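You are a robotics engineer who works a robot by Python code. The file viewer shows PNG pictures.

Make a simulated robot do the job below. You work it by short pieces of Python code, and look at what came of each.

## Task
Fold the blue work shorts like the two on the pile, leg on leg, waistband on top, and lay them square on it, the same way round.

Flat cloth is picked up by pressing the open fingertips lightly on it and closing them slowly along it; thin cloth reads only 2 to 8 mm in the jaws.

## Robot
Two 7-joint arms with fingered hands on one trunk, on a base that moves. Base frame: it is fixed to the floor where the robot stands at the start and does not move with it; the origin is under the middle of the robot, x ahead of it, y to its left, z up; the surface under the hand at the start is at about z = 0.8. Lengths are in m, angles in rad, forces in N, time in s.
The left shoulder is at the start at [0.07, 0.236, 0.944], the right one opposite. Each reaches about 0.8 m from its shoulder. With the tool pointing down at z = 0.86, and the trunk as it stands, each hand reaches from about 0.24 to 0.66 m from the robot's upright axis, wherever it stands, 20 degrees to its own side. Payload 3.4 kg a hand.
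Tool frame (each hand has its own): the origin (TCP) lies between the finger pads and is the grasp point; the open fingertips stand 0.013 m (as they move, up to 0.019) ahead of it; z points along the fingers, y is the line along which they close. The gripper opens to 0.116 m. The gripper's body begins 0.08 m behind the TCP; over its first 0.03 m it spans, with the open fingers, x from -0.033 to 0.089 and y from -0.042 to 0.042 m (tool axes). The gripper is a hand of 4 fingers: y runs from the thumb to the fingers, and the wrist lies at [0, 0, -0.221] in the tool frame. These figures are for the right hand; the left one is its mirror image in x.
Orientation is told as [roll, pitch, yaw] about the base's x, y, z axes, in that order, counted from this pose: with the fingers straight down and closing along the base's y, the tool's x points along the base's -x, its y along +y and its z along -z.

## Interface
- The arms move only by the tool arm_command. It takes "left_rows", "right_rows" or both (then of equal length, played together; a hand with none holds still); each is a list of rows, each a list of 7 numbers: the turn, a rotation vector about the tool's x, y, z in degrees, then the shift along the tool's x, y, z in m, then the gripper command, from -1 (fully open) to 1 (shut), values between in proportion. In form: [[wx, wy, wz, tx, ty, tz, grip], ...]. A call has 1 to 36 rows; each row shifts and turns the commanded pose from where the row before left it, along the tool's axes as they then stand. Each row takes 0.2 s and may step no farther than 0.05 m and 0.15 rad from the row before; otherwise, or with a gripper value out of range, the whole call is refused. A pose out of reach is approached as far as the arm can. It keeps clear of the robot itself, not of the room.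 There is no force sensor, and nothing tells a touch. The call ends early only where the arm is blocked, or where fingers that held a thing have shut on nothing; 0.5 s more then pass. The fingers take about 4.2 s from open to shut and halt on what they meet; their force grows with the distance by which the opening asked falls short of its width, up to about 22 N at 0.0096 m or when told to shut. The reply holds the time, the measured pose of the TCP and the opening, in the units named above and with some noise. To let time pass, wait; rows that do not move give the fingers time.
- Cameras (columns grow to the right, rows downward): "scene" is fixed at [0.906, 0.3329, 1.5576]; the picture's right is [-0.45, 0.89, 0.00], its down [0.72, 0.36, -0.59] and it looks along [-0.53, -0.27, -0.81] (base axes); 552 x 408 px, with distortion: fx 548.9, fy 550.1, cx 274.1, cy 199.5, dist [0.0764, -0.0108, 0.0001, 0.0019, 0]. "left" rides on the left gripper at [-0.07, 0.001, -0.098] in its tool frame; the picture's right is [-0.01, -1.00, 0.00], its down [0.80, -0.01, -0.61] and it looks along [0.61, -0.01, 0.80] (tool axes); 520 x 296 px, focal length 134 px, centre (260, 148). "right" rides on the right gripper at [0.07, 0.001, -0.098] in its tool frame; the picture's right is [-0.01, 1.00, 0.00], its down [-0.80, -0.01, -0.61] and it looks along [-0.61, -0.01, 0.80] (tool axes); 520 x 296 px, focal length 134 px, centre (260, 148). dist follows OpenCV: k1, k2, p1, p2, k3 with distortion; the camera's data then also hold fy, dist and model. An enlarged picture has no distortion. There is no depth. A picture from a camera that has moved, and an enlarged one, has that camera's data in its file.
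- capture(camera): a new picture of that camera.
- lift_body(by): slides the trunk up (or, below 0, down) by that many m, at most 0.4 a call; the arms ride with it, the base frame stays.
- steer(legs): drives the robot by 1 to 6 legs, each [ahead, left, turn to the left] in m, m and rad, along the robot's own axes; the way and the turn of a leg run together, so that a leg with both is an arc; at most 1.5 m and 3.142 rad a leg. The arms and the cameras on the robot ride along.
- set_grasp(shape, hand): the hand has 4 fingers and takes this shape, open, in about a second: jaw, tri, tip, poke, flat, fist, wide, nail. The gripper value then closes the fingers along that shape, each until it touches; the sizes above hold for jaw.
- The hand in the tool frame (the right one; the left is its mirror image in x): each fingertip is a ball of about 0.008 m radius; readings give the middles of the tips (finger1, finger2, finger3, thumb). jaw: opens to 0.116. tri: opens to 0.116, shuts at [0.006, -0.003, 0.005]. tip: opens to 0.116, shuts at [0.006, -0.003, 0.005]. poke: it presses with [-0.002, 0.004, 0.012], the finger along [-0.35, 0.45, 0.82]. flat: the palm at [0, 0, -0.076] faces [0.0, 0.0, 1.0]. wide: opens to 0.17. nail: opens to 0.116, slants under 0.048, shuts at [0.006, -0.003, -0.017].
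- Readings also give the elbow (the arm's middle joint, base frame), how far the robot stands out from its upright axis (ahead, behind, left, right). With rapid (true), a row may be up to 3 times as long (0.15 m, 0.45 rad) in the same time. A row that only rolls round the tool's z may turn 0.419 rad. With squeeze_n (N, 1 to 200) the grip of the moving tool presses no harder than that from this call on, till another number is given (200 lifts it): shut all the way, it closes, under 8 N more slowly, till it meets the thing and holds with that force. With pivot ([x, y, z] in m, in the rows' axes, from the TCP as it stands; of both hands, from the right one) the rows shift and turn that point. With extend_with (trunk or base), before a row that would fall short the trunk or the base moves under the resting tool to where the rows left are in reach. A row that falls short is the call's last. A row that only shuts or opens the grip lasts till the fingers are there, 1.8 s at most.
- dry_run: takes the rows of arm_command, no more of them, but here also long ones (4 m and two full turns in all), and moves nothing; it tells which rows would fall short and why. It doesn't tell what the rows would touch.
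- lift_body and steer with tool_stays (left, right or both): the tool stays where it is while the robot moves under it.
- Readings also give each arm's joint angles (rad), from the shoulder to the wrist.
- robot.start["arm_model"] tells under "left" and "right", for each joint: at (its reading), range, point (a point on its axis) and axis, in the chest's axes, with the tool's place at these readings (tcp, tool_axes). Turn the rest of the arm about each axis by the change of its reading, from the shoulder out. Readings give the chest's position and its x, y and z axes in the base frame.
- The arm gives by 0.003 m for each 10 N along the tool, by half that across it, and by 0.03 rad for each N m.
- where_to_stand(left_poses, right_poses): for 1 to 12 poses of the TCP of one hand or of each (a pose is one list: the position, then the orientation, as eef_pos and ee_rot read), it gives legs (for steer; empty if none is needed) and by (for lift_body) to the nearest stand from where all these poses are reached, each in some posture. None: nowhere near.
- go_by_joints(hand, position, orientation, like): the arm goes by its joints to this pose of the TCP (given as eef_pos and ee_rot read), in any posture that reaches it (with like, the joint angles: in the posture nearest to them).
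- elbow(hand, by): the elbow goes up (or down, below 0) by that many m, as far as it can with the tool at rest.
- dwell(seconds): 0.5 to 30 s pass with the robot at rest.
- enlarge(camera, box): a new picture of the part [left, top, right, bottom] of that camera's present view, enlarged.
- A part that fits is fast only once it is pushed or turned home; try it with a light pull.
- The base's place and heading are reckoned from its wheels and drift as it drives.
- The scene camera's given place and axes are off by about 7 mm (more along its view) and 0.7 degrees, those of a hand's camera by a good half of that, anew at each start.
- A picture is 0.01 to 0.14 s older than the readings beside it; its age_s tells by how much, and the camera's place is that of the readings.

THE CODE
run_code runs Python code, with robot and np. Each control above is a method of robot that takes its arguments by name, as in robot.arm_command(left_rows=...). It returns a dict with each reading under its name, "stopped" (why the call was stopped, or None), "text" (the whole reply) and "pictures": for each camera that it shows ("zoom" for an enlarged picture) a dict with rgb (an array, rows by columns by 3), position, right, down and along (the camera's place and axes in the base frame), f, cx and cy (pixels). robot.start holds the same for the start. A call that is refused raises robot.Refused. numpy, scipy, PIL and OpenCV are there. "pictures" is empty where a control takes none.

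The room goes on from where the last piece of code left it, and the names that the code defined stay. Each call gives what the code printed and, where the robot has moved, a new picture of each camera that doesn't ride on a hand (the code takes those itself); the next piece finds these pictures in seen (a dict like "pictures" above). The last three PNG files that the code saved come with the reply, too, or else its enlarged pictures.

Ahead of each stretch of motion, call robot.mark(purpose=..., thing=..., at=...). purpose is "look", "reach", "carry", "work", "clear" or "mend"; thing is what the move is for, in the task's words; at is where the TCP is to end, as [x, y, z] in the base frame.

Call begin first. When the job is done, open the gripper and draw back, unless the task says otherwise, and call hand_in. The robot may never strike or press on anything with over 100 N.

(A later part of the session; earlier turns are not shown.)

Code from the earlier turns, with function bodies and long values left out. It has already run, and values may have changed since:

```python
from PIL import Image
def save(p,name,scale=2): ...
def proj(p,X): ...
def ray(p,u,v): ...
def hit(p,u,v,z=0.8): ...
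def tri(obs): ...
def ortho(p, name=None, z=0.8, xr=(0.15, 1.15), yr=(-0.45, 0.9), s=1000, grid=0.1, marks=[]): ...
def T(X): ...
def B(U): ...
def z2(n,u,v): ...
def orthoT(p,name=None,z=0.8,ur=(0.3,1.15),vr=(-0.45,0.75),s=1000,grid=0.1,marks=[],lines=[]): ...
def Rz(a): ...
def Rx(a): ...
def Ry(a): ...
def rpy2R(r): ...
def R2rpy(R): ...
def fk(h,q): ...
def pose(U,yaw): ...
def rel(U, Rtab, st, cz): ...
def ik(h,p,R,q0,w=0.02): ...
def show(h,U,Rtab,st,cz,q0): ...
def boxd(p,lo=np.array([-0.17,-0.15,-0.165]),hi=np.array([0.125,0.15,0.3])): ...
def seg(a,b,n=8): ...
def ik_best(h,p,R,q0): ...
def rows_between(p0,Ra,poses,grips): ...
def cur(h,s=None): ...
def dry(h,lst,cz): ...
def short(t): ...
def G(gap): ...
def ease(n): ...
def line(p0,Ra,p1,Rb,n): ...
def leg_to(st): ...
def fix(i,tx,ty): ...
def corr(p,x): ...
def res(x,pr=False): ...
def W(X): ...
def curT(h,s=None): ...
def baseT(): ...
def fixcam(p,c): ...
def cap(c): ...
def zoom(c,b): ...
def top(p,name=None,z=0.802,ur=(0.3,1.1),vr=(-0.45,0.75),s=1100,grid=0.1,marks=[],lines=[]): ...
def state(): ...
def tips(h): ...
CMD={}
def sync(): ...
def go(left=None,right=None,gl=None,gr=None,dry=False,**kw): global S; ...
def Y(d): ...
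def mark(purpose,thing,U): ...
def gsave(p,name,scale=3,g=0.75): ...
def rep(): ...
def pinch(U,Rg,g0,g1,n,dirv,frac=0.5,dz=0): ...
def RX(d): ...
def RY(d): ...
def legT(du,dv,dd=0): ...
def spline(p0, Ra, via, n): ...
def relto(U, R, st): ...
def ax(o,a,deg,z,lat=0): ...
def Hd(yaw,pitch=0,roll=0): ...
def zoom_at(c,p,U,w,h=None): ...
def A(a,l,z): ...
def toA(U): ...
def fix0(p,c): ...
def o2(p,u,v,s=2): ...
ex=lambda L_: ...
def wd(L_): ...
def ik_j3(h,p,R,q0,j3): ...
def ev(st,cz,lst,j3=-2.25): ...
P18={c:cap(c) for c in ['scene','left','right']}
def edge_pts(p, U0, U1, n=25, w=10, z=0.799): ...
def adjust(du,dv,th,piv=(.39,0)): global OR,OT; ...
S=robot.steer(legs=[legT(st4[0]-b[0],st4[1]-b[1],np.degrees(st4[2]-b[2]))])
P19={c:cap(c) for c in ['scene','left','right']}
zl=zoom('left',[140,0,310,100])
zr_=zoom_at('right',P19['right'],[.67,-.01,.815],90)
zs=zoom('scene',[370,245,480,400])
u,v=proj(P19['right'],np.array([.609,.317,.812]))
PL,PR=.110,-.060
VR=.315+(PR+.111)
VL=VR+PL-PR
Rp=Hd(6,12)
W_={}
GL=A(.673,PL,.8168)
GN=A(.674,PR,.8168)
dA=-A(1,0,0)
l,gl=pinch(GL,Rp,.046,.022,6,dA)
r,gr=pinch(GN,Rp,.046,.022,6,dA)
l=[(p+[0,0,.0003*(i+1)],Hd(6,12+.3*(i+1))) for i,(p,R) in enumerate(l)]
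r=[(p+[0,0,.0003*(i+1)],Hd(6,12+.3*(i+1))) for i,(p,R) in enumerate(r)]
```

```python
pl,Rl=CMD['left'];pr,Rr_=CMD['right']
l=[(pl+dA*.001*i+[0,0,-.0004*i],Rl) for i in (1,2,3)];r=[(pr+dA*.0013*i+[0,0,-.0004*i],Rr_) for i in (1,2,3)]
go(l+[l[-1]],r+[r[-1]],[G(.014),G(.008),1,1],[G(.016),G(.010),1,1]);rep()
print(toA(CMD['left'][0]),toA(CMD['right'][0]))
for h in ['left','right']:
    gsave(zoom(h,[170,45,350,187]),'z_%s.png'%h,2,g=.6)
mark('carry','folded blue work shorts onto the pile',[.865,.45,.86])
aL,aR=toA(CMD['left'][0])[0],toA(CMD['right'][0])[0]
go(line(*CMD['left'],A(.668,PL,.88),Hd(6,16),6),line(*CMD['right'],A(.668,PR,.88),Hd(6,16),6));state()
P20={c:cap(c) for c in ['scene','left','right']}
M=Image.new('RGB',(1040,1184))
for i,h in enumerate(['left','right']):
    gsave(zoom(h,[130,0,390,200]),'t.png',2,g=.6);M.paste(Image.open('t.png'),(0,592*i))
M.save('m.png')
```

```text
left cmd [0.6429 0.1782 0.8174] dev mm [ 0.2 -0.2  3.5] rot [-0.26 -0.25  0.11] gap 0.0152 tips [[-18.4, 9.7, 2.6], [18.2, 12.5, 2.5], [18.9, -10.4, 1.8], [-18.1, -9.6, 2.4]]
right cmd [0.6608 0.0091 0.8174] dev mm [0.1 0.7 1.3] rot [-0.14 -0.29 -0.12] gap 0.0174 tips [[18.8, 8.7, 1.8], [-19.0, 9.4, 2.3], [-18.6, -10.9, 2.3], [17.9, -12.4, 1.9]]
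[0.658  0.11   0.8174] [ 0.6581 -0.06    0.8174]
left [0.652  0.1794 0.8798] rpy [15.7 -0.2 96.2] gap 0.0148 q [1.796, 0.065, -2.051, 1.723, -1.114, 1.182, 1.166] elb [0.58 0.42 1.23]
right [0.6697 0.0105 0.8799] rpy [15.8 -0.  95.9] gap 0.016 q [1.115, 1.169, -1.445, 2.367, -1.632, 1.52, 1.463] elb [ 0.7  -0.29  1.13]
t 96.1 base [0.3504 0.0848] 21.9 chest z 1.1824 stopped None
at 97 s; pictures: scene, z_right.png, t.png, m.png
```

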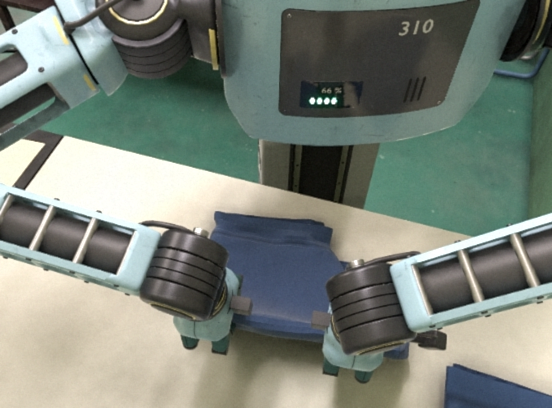

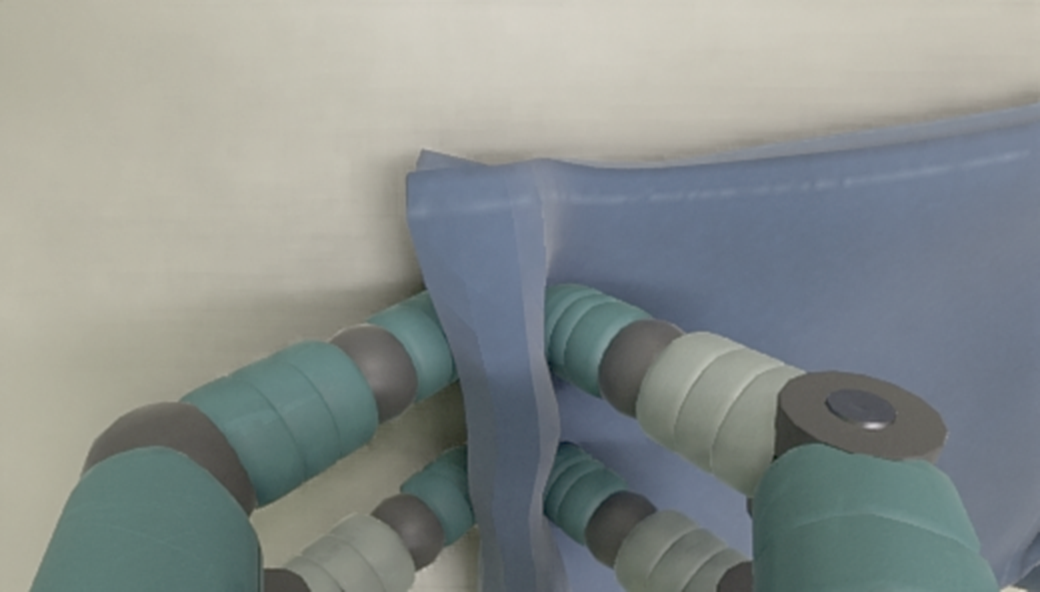

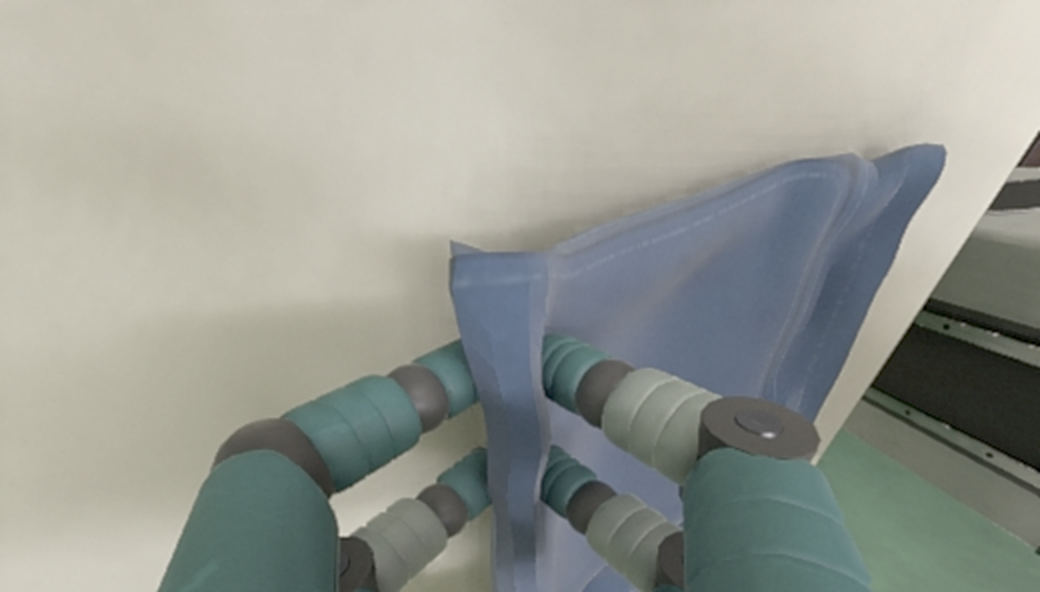

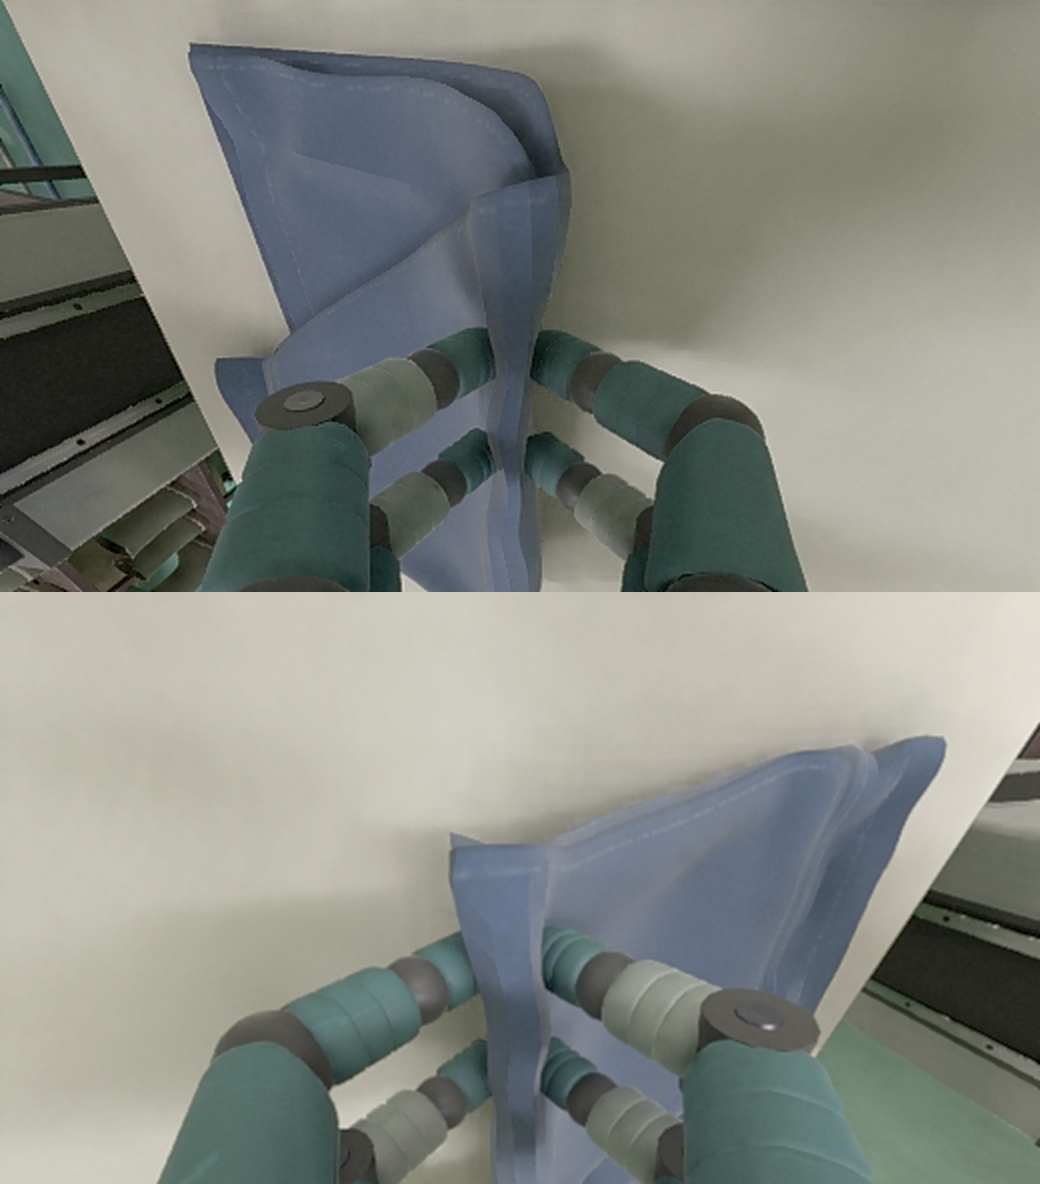

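```python
l=spline(*CMD['left'],[(A(.688,PL,.96),Hd(6,16)),(A(.70,PL,1.04),Hd(6,14)),(A(.70,PL+.012,1.10),Hd(5.5,12))],16)
r=spline(*CMD['right'],[(A(.688,PR,.96),Hd(6,16)),(A(.70,PR,1.04),Hd(6,14)),(A(.70,PR+.012,1.10),Hd(5.5,12))],16)
t=go(l,r,dry=True).split('\n')[0];print(t)
assert t.startswith('every')
go(l,r);state()
P21={c:cap(c) for c in ['scene','left','right']}
gsave(zoom('left',[160,0,360,200]),'z1.png',3,g=.6);gsave(zoom('right',[160,30,360,200]),'z2.png',3,g=.6);gsave(P21['scene'],'scene.png',2,g=.6)
```

```text
every row is in reach
left [0.6827 0.1942 1.1001] rpy [12.2 -0.1 95.7] gap 0.0148 q [2.133, 0.175, -1.744, 1.602, -0.836, 1.602, 1.072] elb [0.53 0.44 1.32]
right [0.7004 0.0261 1.1007] rpy [11.9  0.1 95.6] gap 0.016 q [1.656, 1.035, -1.171, 2.218, -1.018, 1.916, 1.611] elb [ 0.73 -0.25  1.21]
t 102.0 base [0.3504 0.0848] 21.9 chest z 1.1822 stopped None
at 103 s; pictures: scene, z1.png, z2.png, scene.png
```

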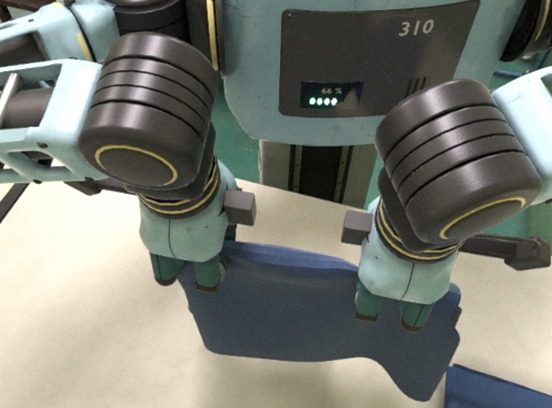

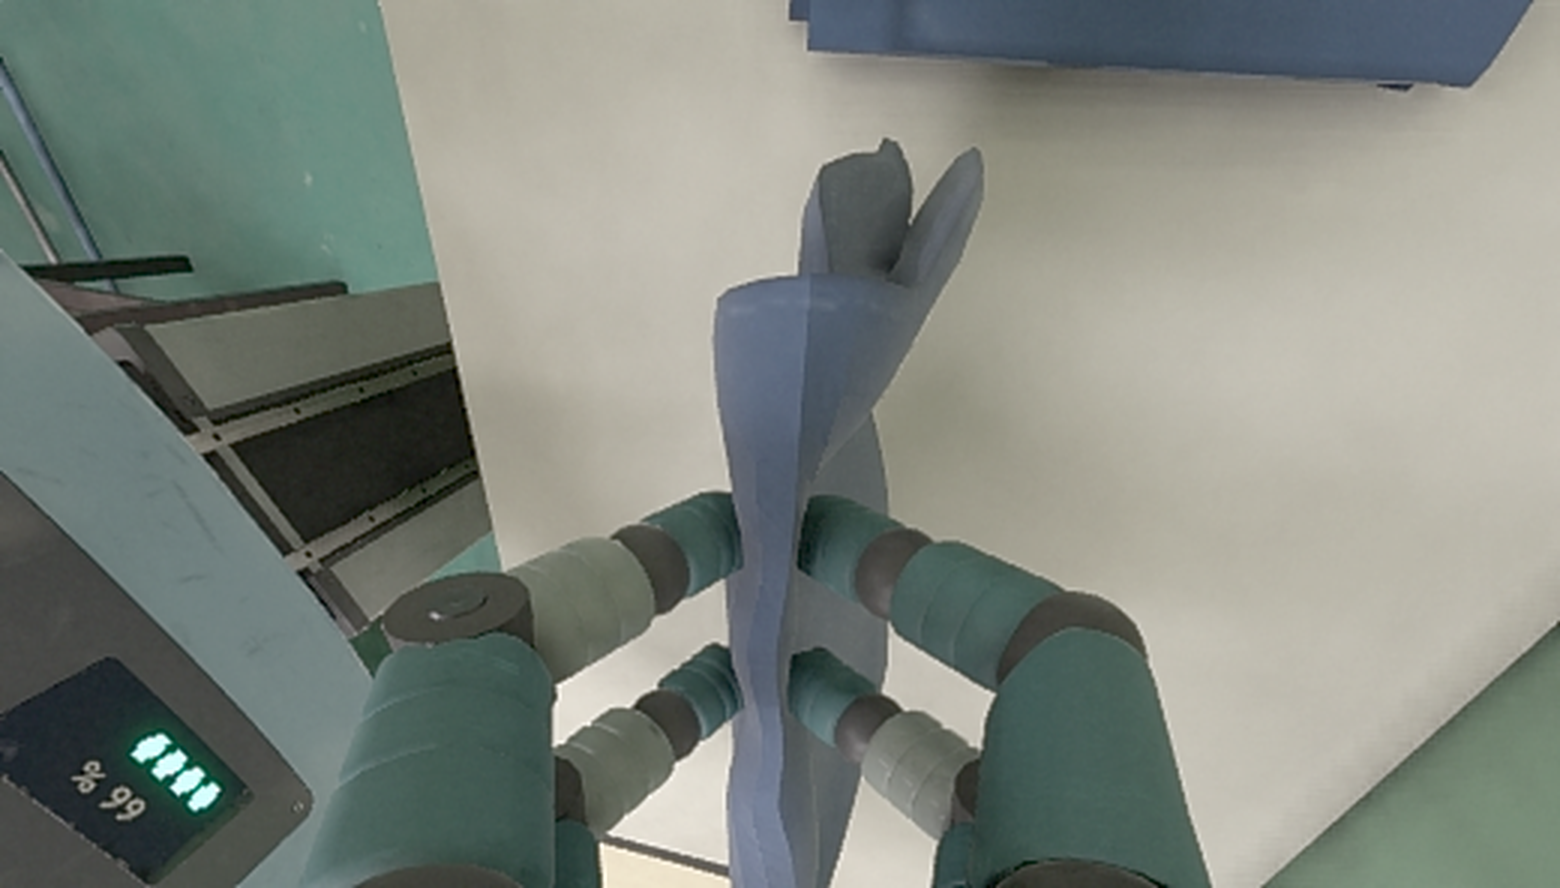

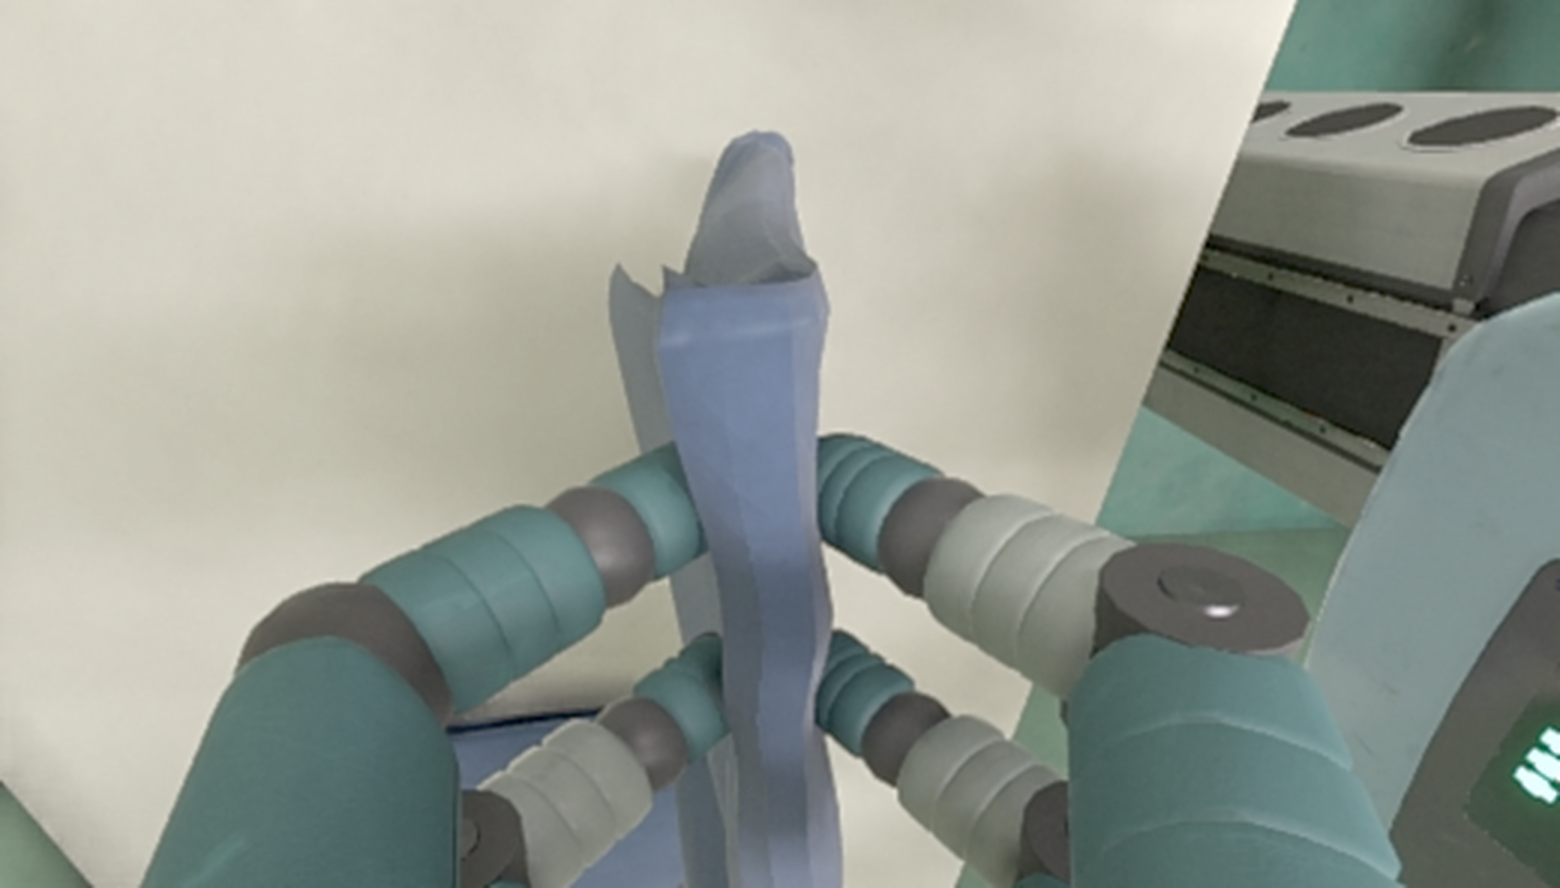

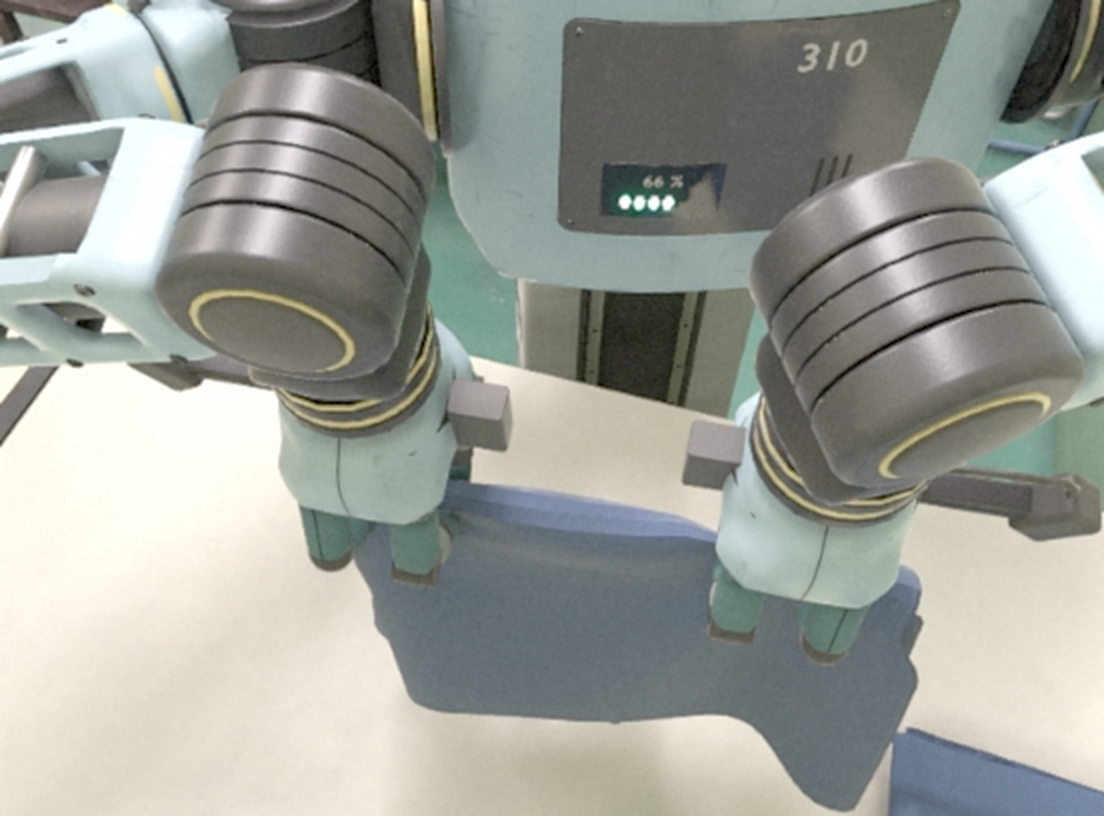

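```python
def carry(V_,p0): return [(np.array([.645,(p0[1]+V_)/2-.02,1.105]),Hd(3,12)),(np.array([.558,V_,1.095]),Hd(0,12))]
l=spline(*CMD['left'],carry(VL,CMD['left'][0]),20);r=spline(*CMD['right'],carry(VR,CMD['right'][0]),20)
print('sep',[round(float(np.linalg.norm(a[0]-b[0])),3) for a,b in zip(l[::4],r[::4])])
t=go(l,r,dry=True).split('\n')[0];print(t)
assert t.startswith('every')
go(l,r);state();print(S['stands out'])
P22={c:cap(c) for c in ['scene','left','right']}
gsave(P22['left'],'left.png',3,g=.6);gsave(P22['right'],'right.png',3,g=.6);gsave(P22['scene'],'scene.png',2,g=.6)
```

```text
sep [0.17, 0.171, 0.172, 0.172, 0.171]
every row is in reach
left [0.5557 0.5362 1.0954] rpy [12.   0.  89.9] gap 0.0146 q [2.22, 1.278, -1.874, 1.977, -1.206, 1.99, 0.34] elb [0.31 0.6  1.24]
right [0.5564 0.3669 1.0952] rpy [12.1  0.3 90. ] gap 0.016 q [1.861, -0.274, -1.414, 1.264, -1.131, 1.646, 1.986] elb [0.69 0.08 1.26]
t 109.7 base [0.3504 0.0848] 21.9 chest z 1.1821 stopped None
[0.46, 0.26, 0.56, 0.3]
at 110 s; pictures: scene, left.png, right.png, scene.png
```

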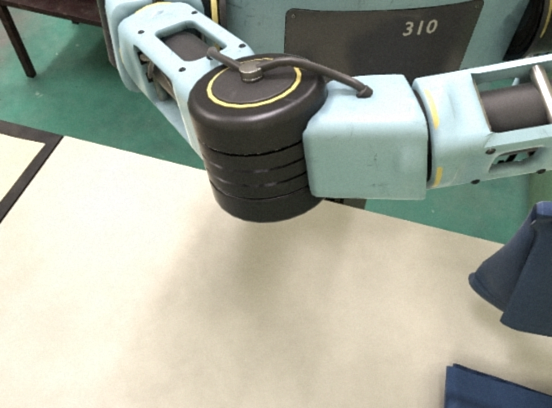

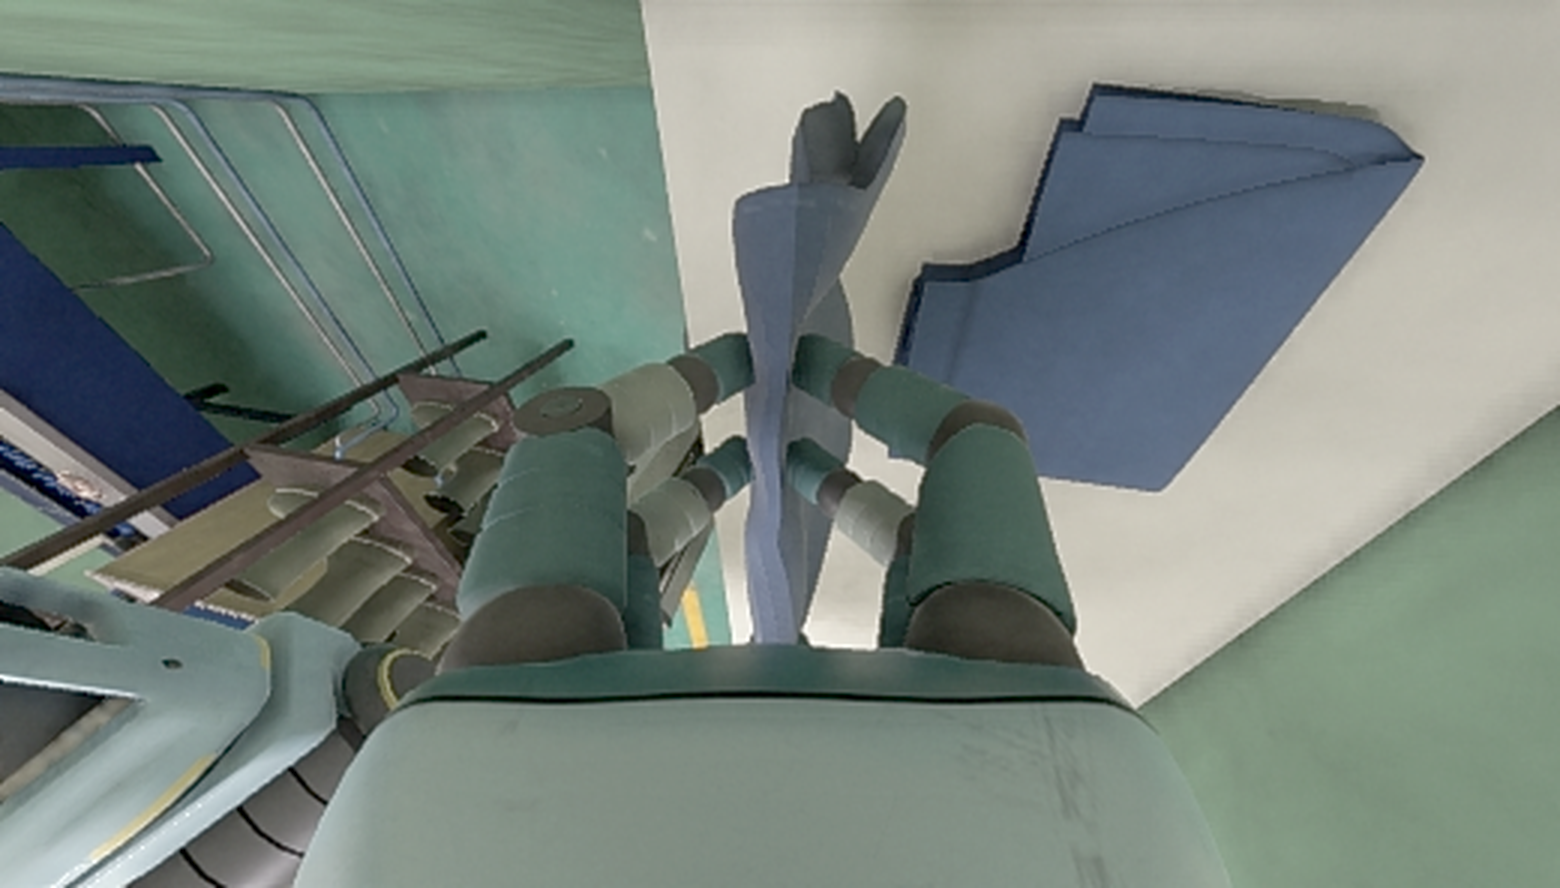

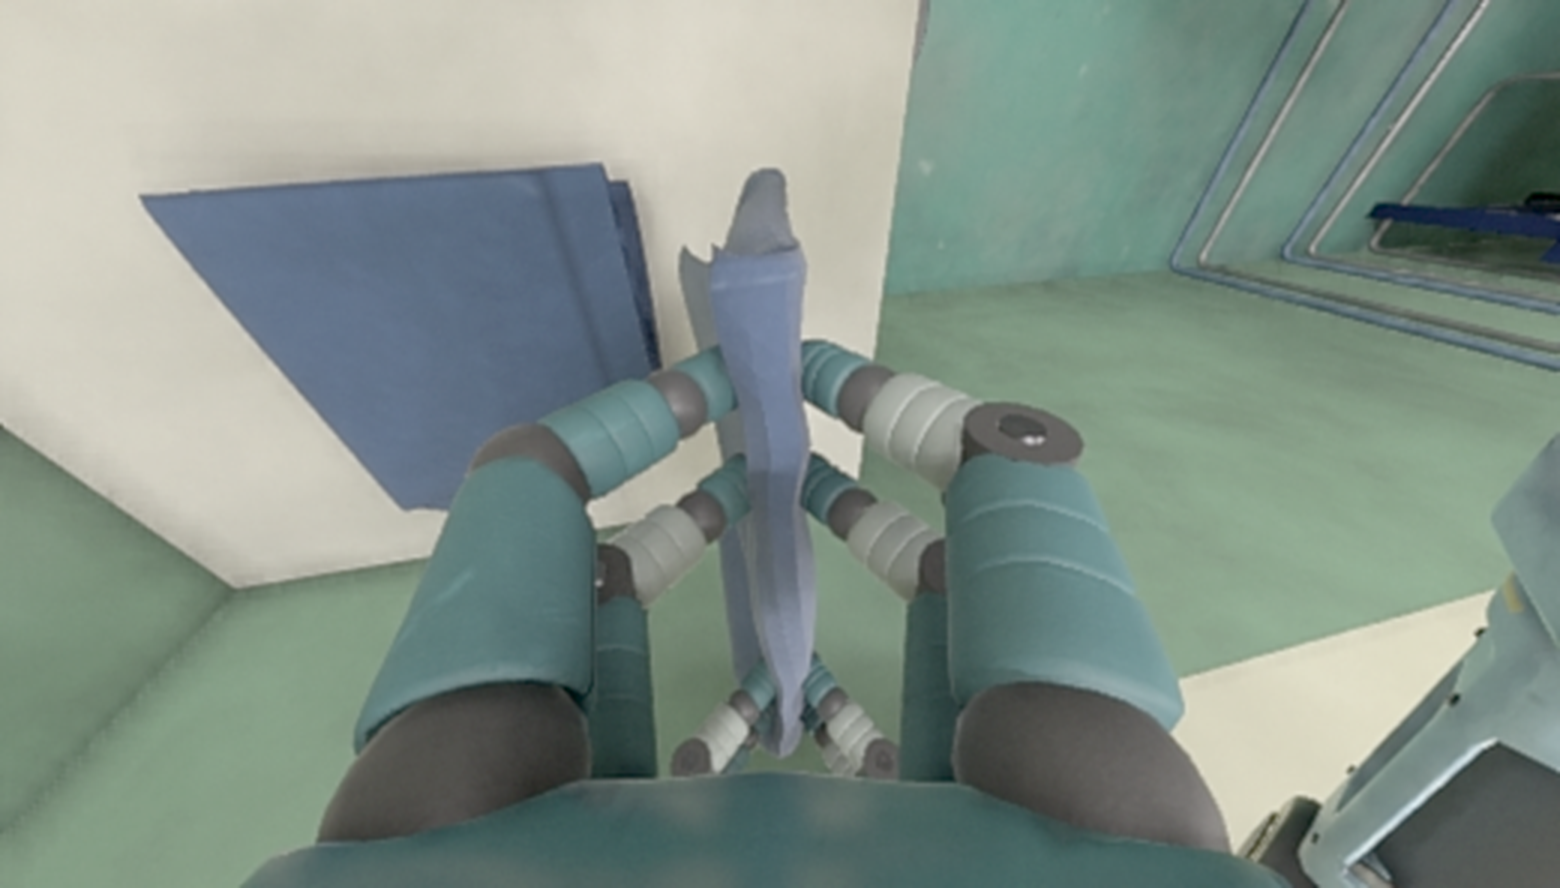

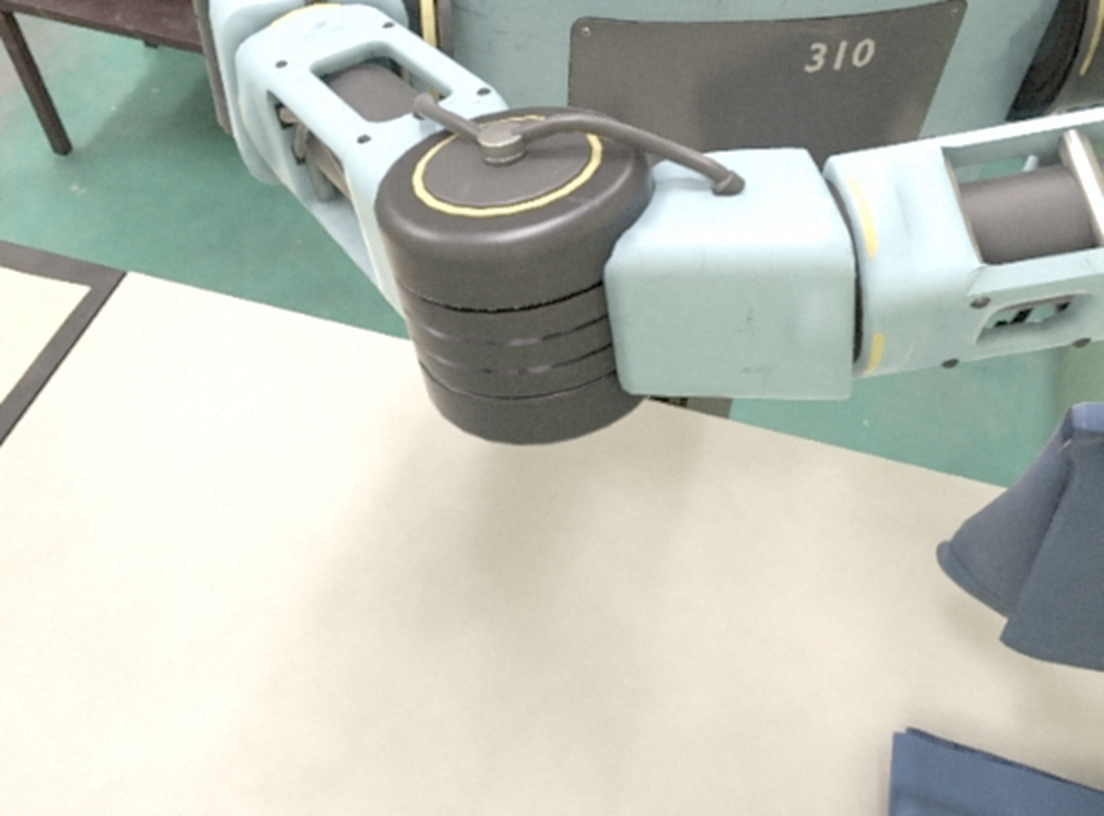

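```python
pl_,pr_,ps_=P22['left'],P22['right'],P22['scene']
print('far R',tri([o2(pl_,1160,491,3),o2(pr_,140,196,3)]))
print('far L',tri([o2(pl_,1423,157,3),o2(pr_,404,509,3)]))
print('near R top',hit(*o2(pr_,602,163,3),.8195),'low',hit(*o2(pr_,627,181,3),.8028))
print('waist L top',hit(*o2(pl_,925,282,3),.8273),'hem',hit(*o2(pl_,1092,97,3),.8235),hit(*o2(pl_,1062,133,3),.8276))
print('hanging waist R',tri([o2(pr_,768,170,3),o2(ps_,938,552)]))
print('hanging hem inner',tri([o2(pr_,683,246,3),o2(ps_,1000,640)]))
print('fold R end',hit(*o2(pr_,760,256,3),1.10),'fold L end',hit(*o2(pl_,780,185,3),1.085))
M=Image.new('RGB',(1400,700))
M.paste(top(pl_,z=.826,ur=(.57,.92),vr=(.29,.64),s=2000,grid=.05),(0,0));M.paste(top(pr_,z=.826,ur=(.57,.92),vr=(.29,.64),s=2000,grid=.05),(700,0));M.save('m.png')
```

```text
far R (array([0.8911, 0.3205, 0.8251]), [0.00077458989749421, 0.0007745898974941158])
far L (array([0.8955, 0.5958, 0.8167]), [1.2734340444178347e-05, 1.273434044414083e-05])
near R top [0.6232 0.3112 0.8195] low [0.6105 0.3233 0.8028]
waist L top [0.6214 0.5081 0.8273] hem [0.6984 0.6246 0.8235] [0.6869 0.6066 0.8276]
hanging waist R (array([0.5159, 0.3155, 0.8798]), [0.00018732178436153645, 0.00018732178436157773])
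hanging hem inner (array([0.5756, 0.354 , 0.8919]), [5.0580919134783556e-05, 5.05809191347329e-05])
fold R end [0.5596 0.3187 1.1   ] fold L end [0.5537 0.5975 1.085 ]
at 110 s; pictures: m.png
```

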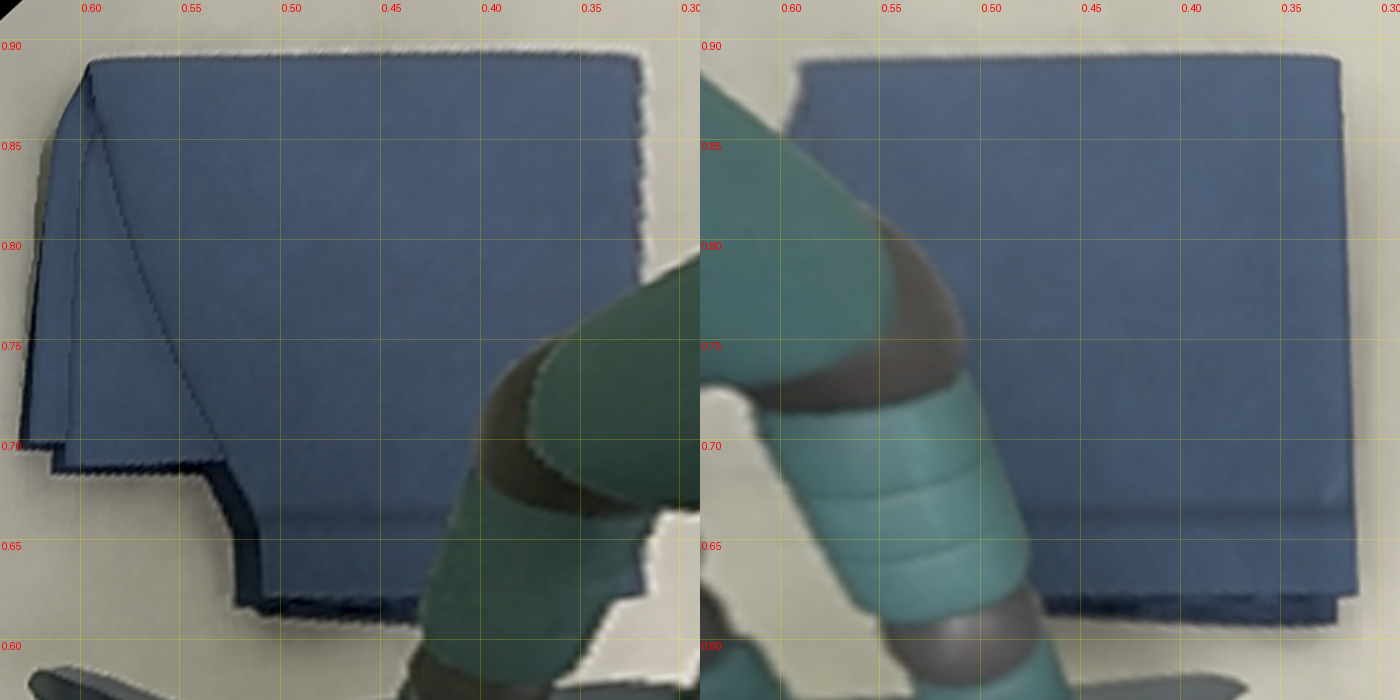

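```python
def lay(h,pts):
    V_=VL if h=='left' else VR
    return [(np.array([u,V_+dv,z]),Hd(yaw,pt,ro if h=='right' else 0)) for u,z,dv,yaw,pt,ro in pts]
pts1=[(.572,1.045,-.002,0,12,0),(.60,1.018,-.003,0,12,0),(.66,1.0,-.002,0,12,0),(.745,.94,-.001,0,10,2)]
l=spline(*CMD['left'],lay('left',pts1),18);r=spline(*CMD['right'],lay('right',pts1),18)
t=go(l,r,dry=True).split('\n')[0];print(t)
assert t.startswith('every')
go(l,r);state()
P23={c:cap(c) for c in ['scene','left','right']}
gsave(P23['left'],'left.png',3,g=.6);gsave(P23['right'],'right.png',3,g=.6);gsave(zoom('scene',[420,300,552,408]),'scene.png',2,g=.6)
```

```text
every row is in reach
left [0.7435 0.5351 0.9411] rpy [10.   0.1 90. ] gap 0.0146 q [1.785, 0.667, -1.99, 1.276, -1.295, 1.524, 0.161] elb [0.48 0.55 1.22]
right [0.7435 0.3656 0.9404] rpy [10.2 -1.9 89.6] gap 0.016 q [1.578, -0.152, -1.669, 0.942, -1.328, 1.475, 1.463] elb [0.72 0.06 1.18]
t 116.5 base [0.3504 0.0848] 21.9 chest z 1.1824 stopped None
at 117 s; pictures: scene, left.png, right.png, scene.png
```

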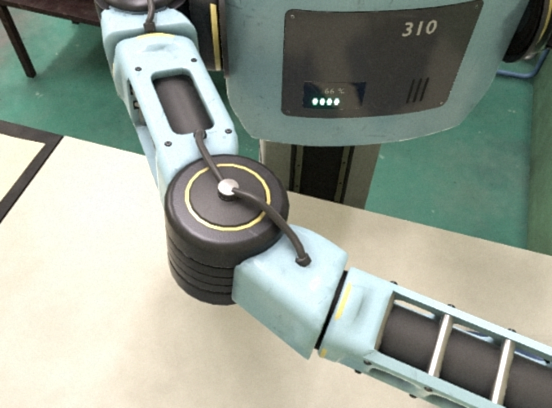

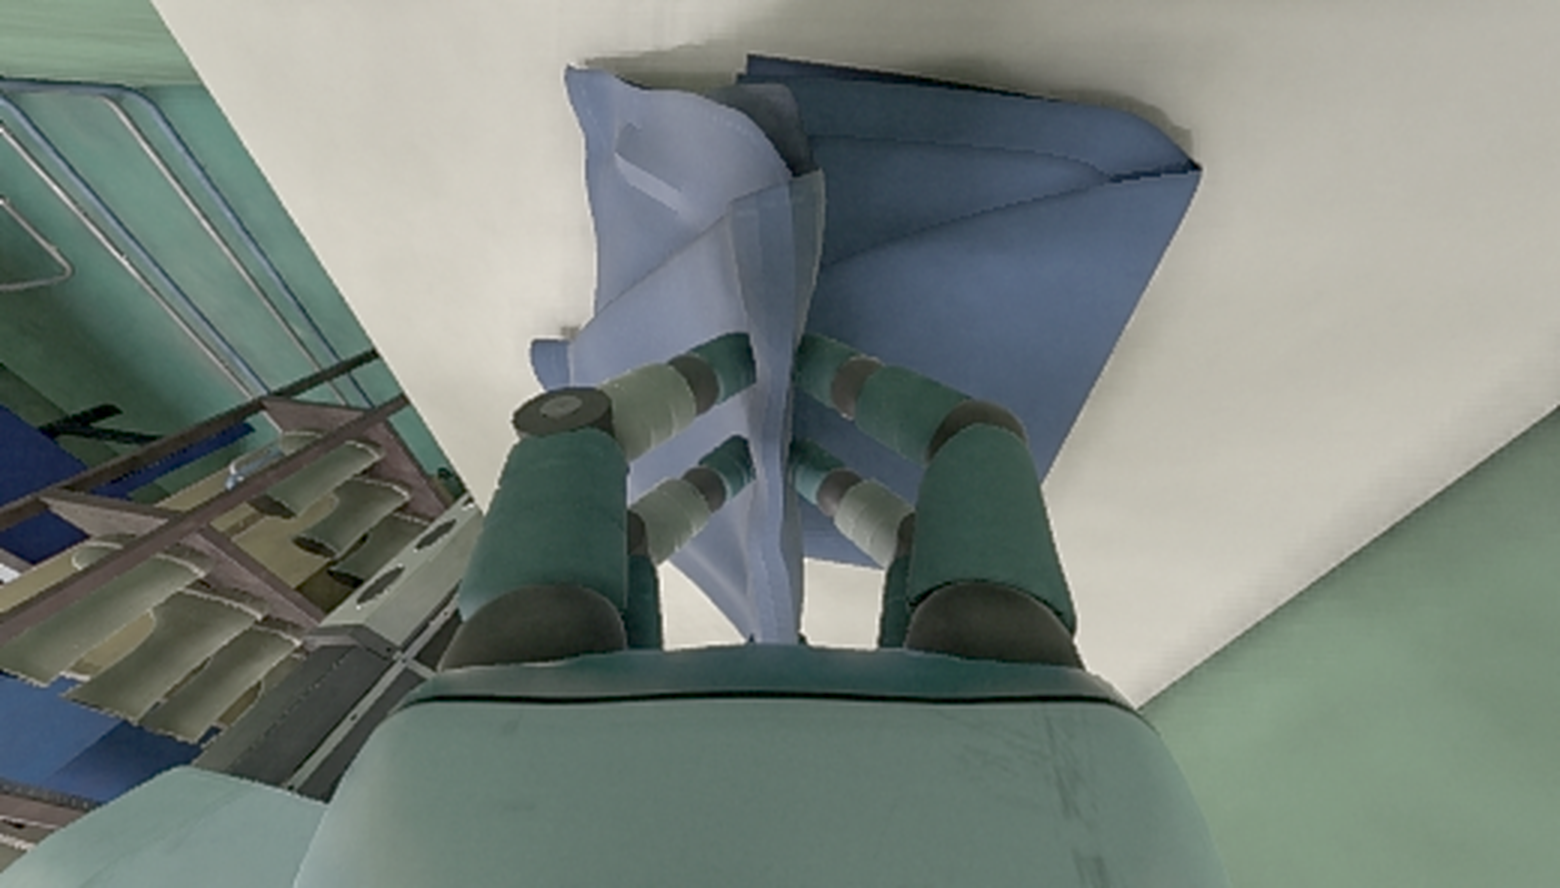

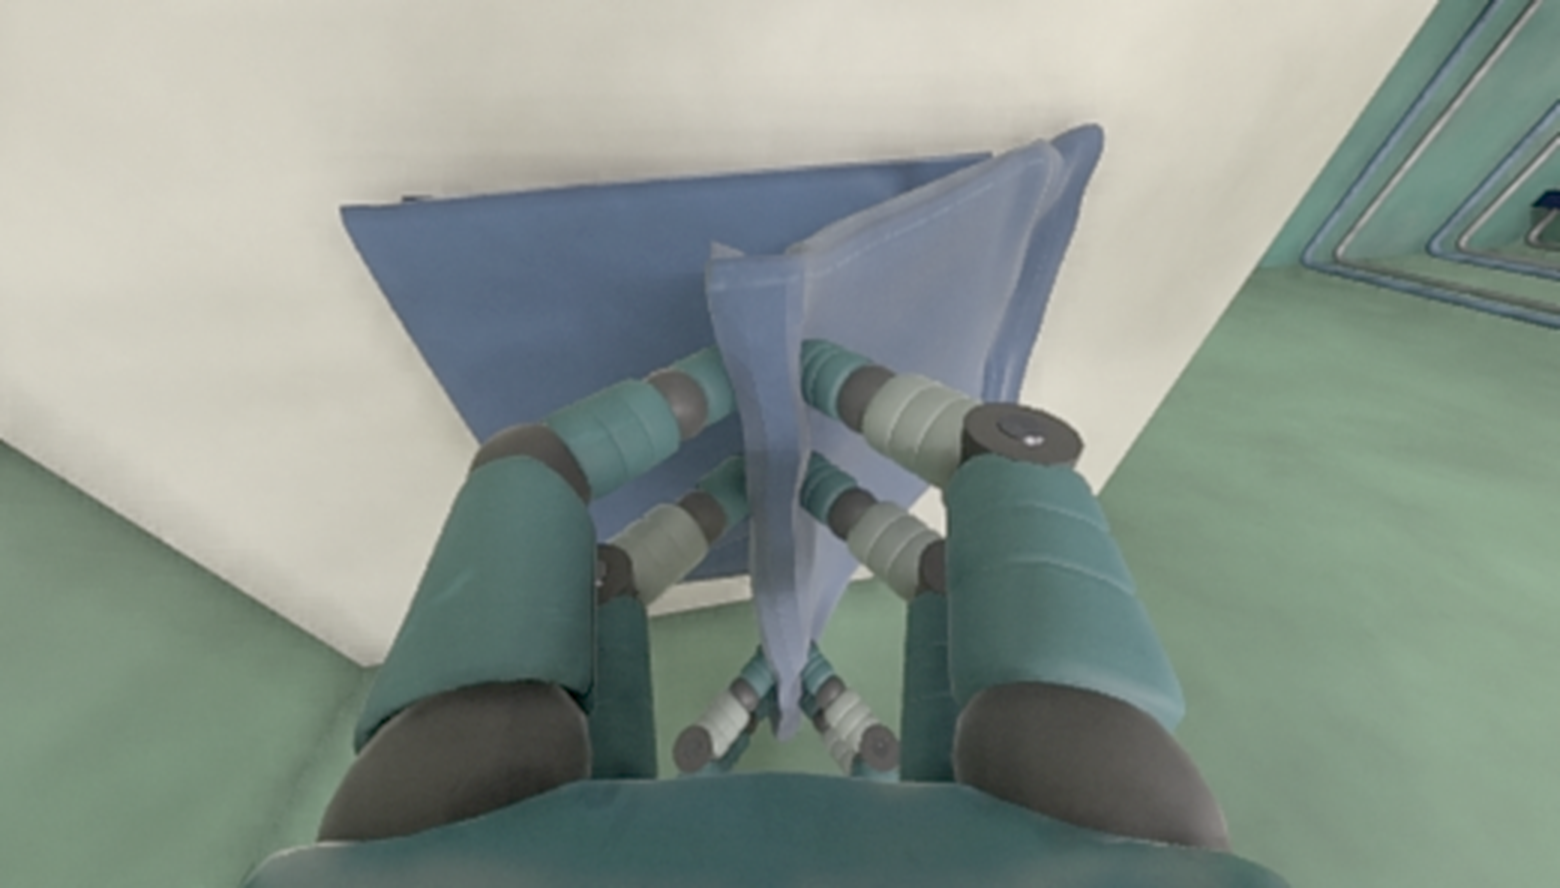

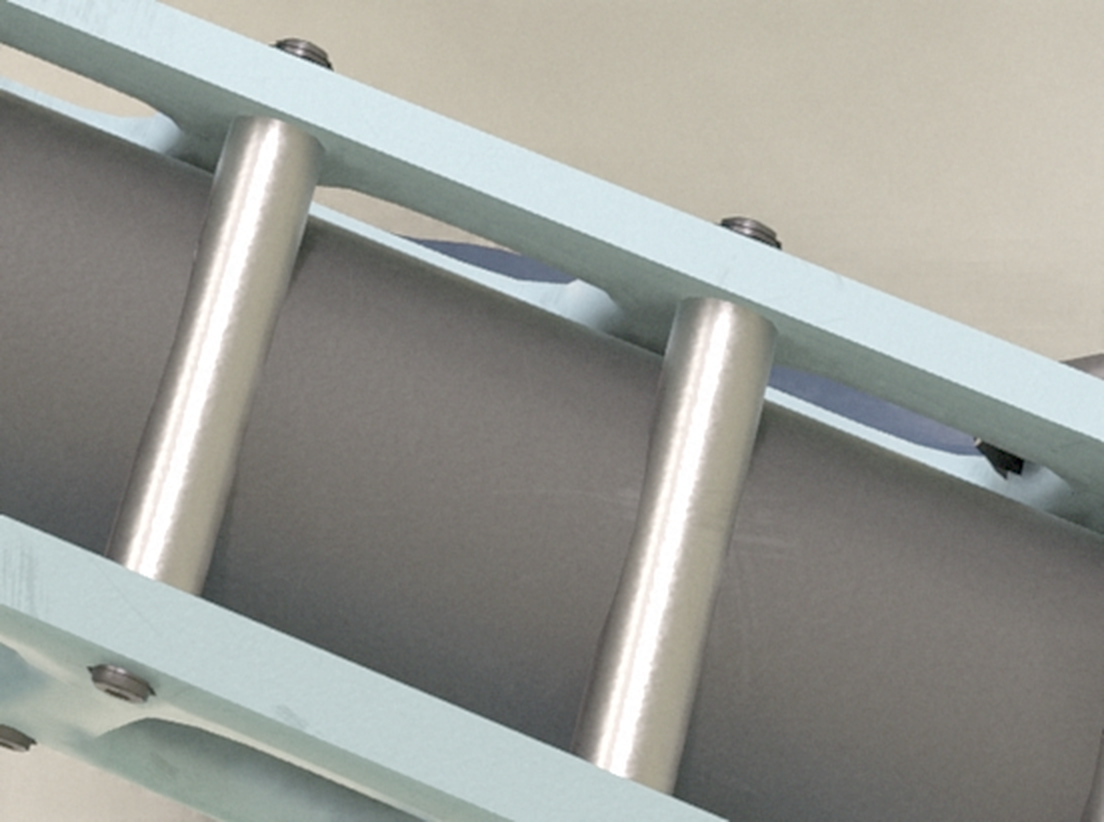

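```python
pl_,pr_=P23['left'],P23['right']
for z in (.81,.825,.84,.855):
    print(z,'hem',hit(*o2(pl_,566,67,3),z)[:2],hit(*o2(pl_,596,310,3),z)[:2],'waistL',hit(*o2(pl_,532,345,3),z)[:2],'waistR',hit(*o2(pr_,1103,128,3),z)[:2],hit(*o2(pr_,1022,400,3),z)[:2])
print('pile near R',hit(*o2(pr_,991,153,3),.8195),'far R',hit(*o2(pr_,341,208,3),.825),'far L',hit(*o2(pl_,1201,172,3),.8167),'hem',hit(*o2(pl_,748,72,3),.8235))
gsave(zoom('left',[160,0,300,140]),'z1.png',2,g=.6);gsave(zoom('right',[290,20,400,150]),'z2.png',2,g=.6)
```

```text
0.81 hem [0.6208 0.6286] [0.6014 0.5158] waistL [0.5443 0.4874] waistR [0.5584 0.3037] [0.5381 0.4631]
0.825 hem [0.63   0.6272] [0.6119 0.5217] waistL [0.5585 0.4952] waistR [0.5721 0.3032] [0.5532 0.4516]
0.84 hem [0.6392 0.6257] [0.6224 0.5276] waistL [0.5727 0.503 ] waistR [0.5859 0.3026] [0.5684 0.44  ]
0.855 hem [0.6484 0.6243] [0.6328 0.5336] waistL [0.5869 0.5107] waistR [0.5996 0.3021] [0.5835 0.4284]
pile near R [0.6212 0.3113 0.8195] far R [0.8898 0.3204 0.825 ] far L [0.8941 0.5936 0.8167] hem [0.7093 0.6248 0.8235]
at 117 s; pictures: z1.png, z2.png
```

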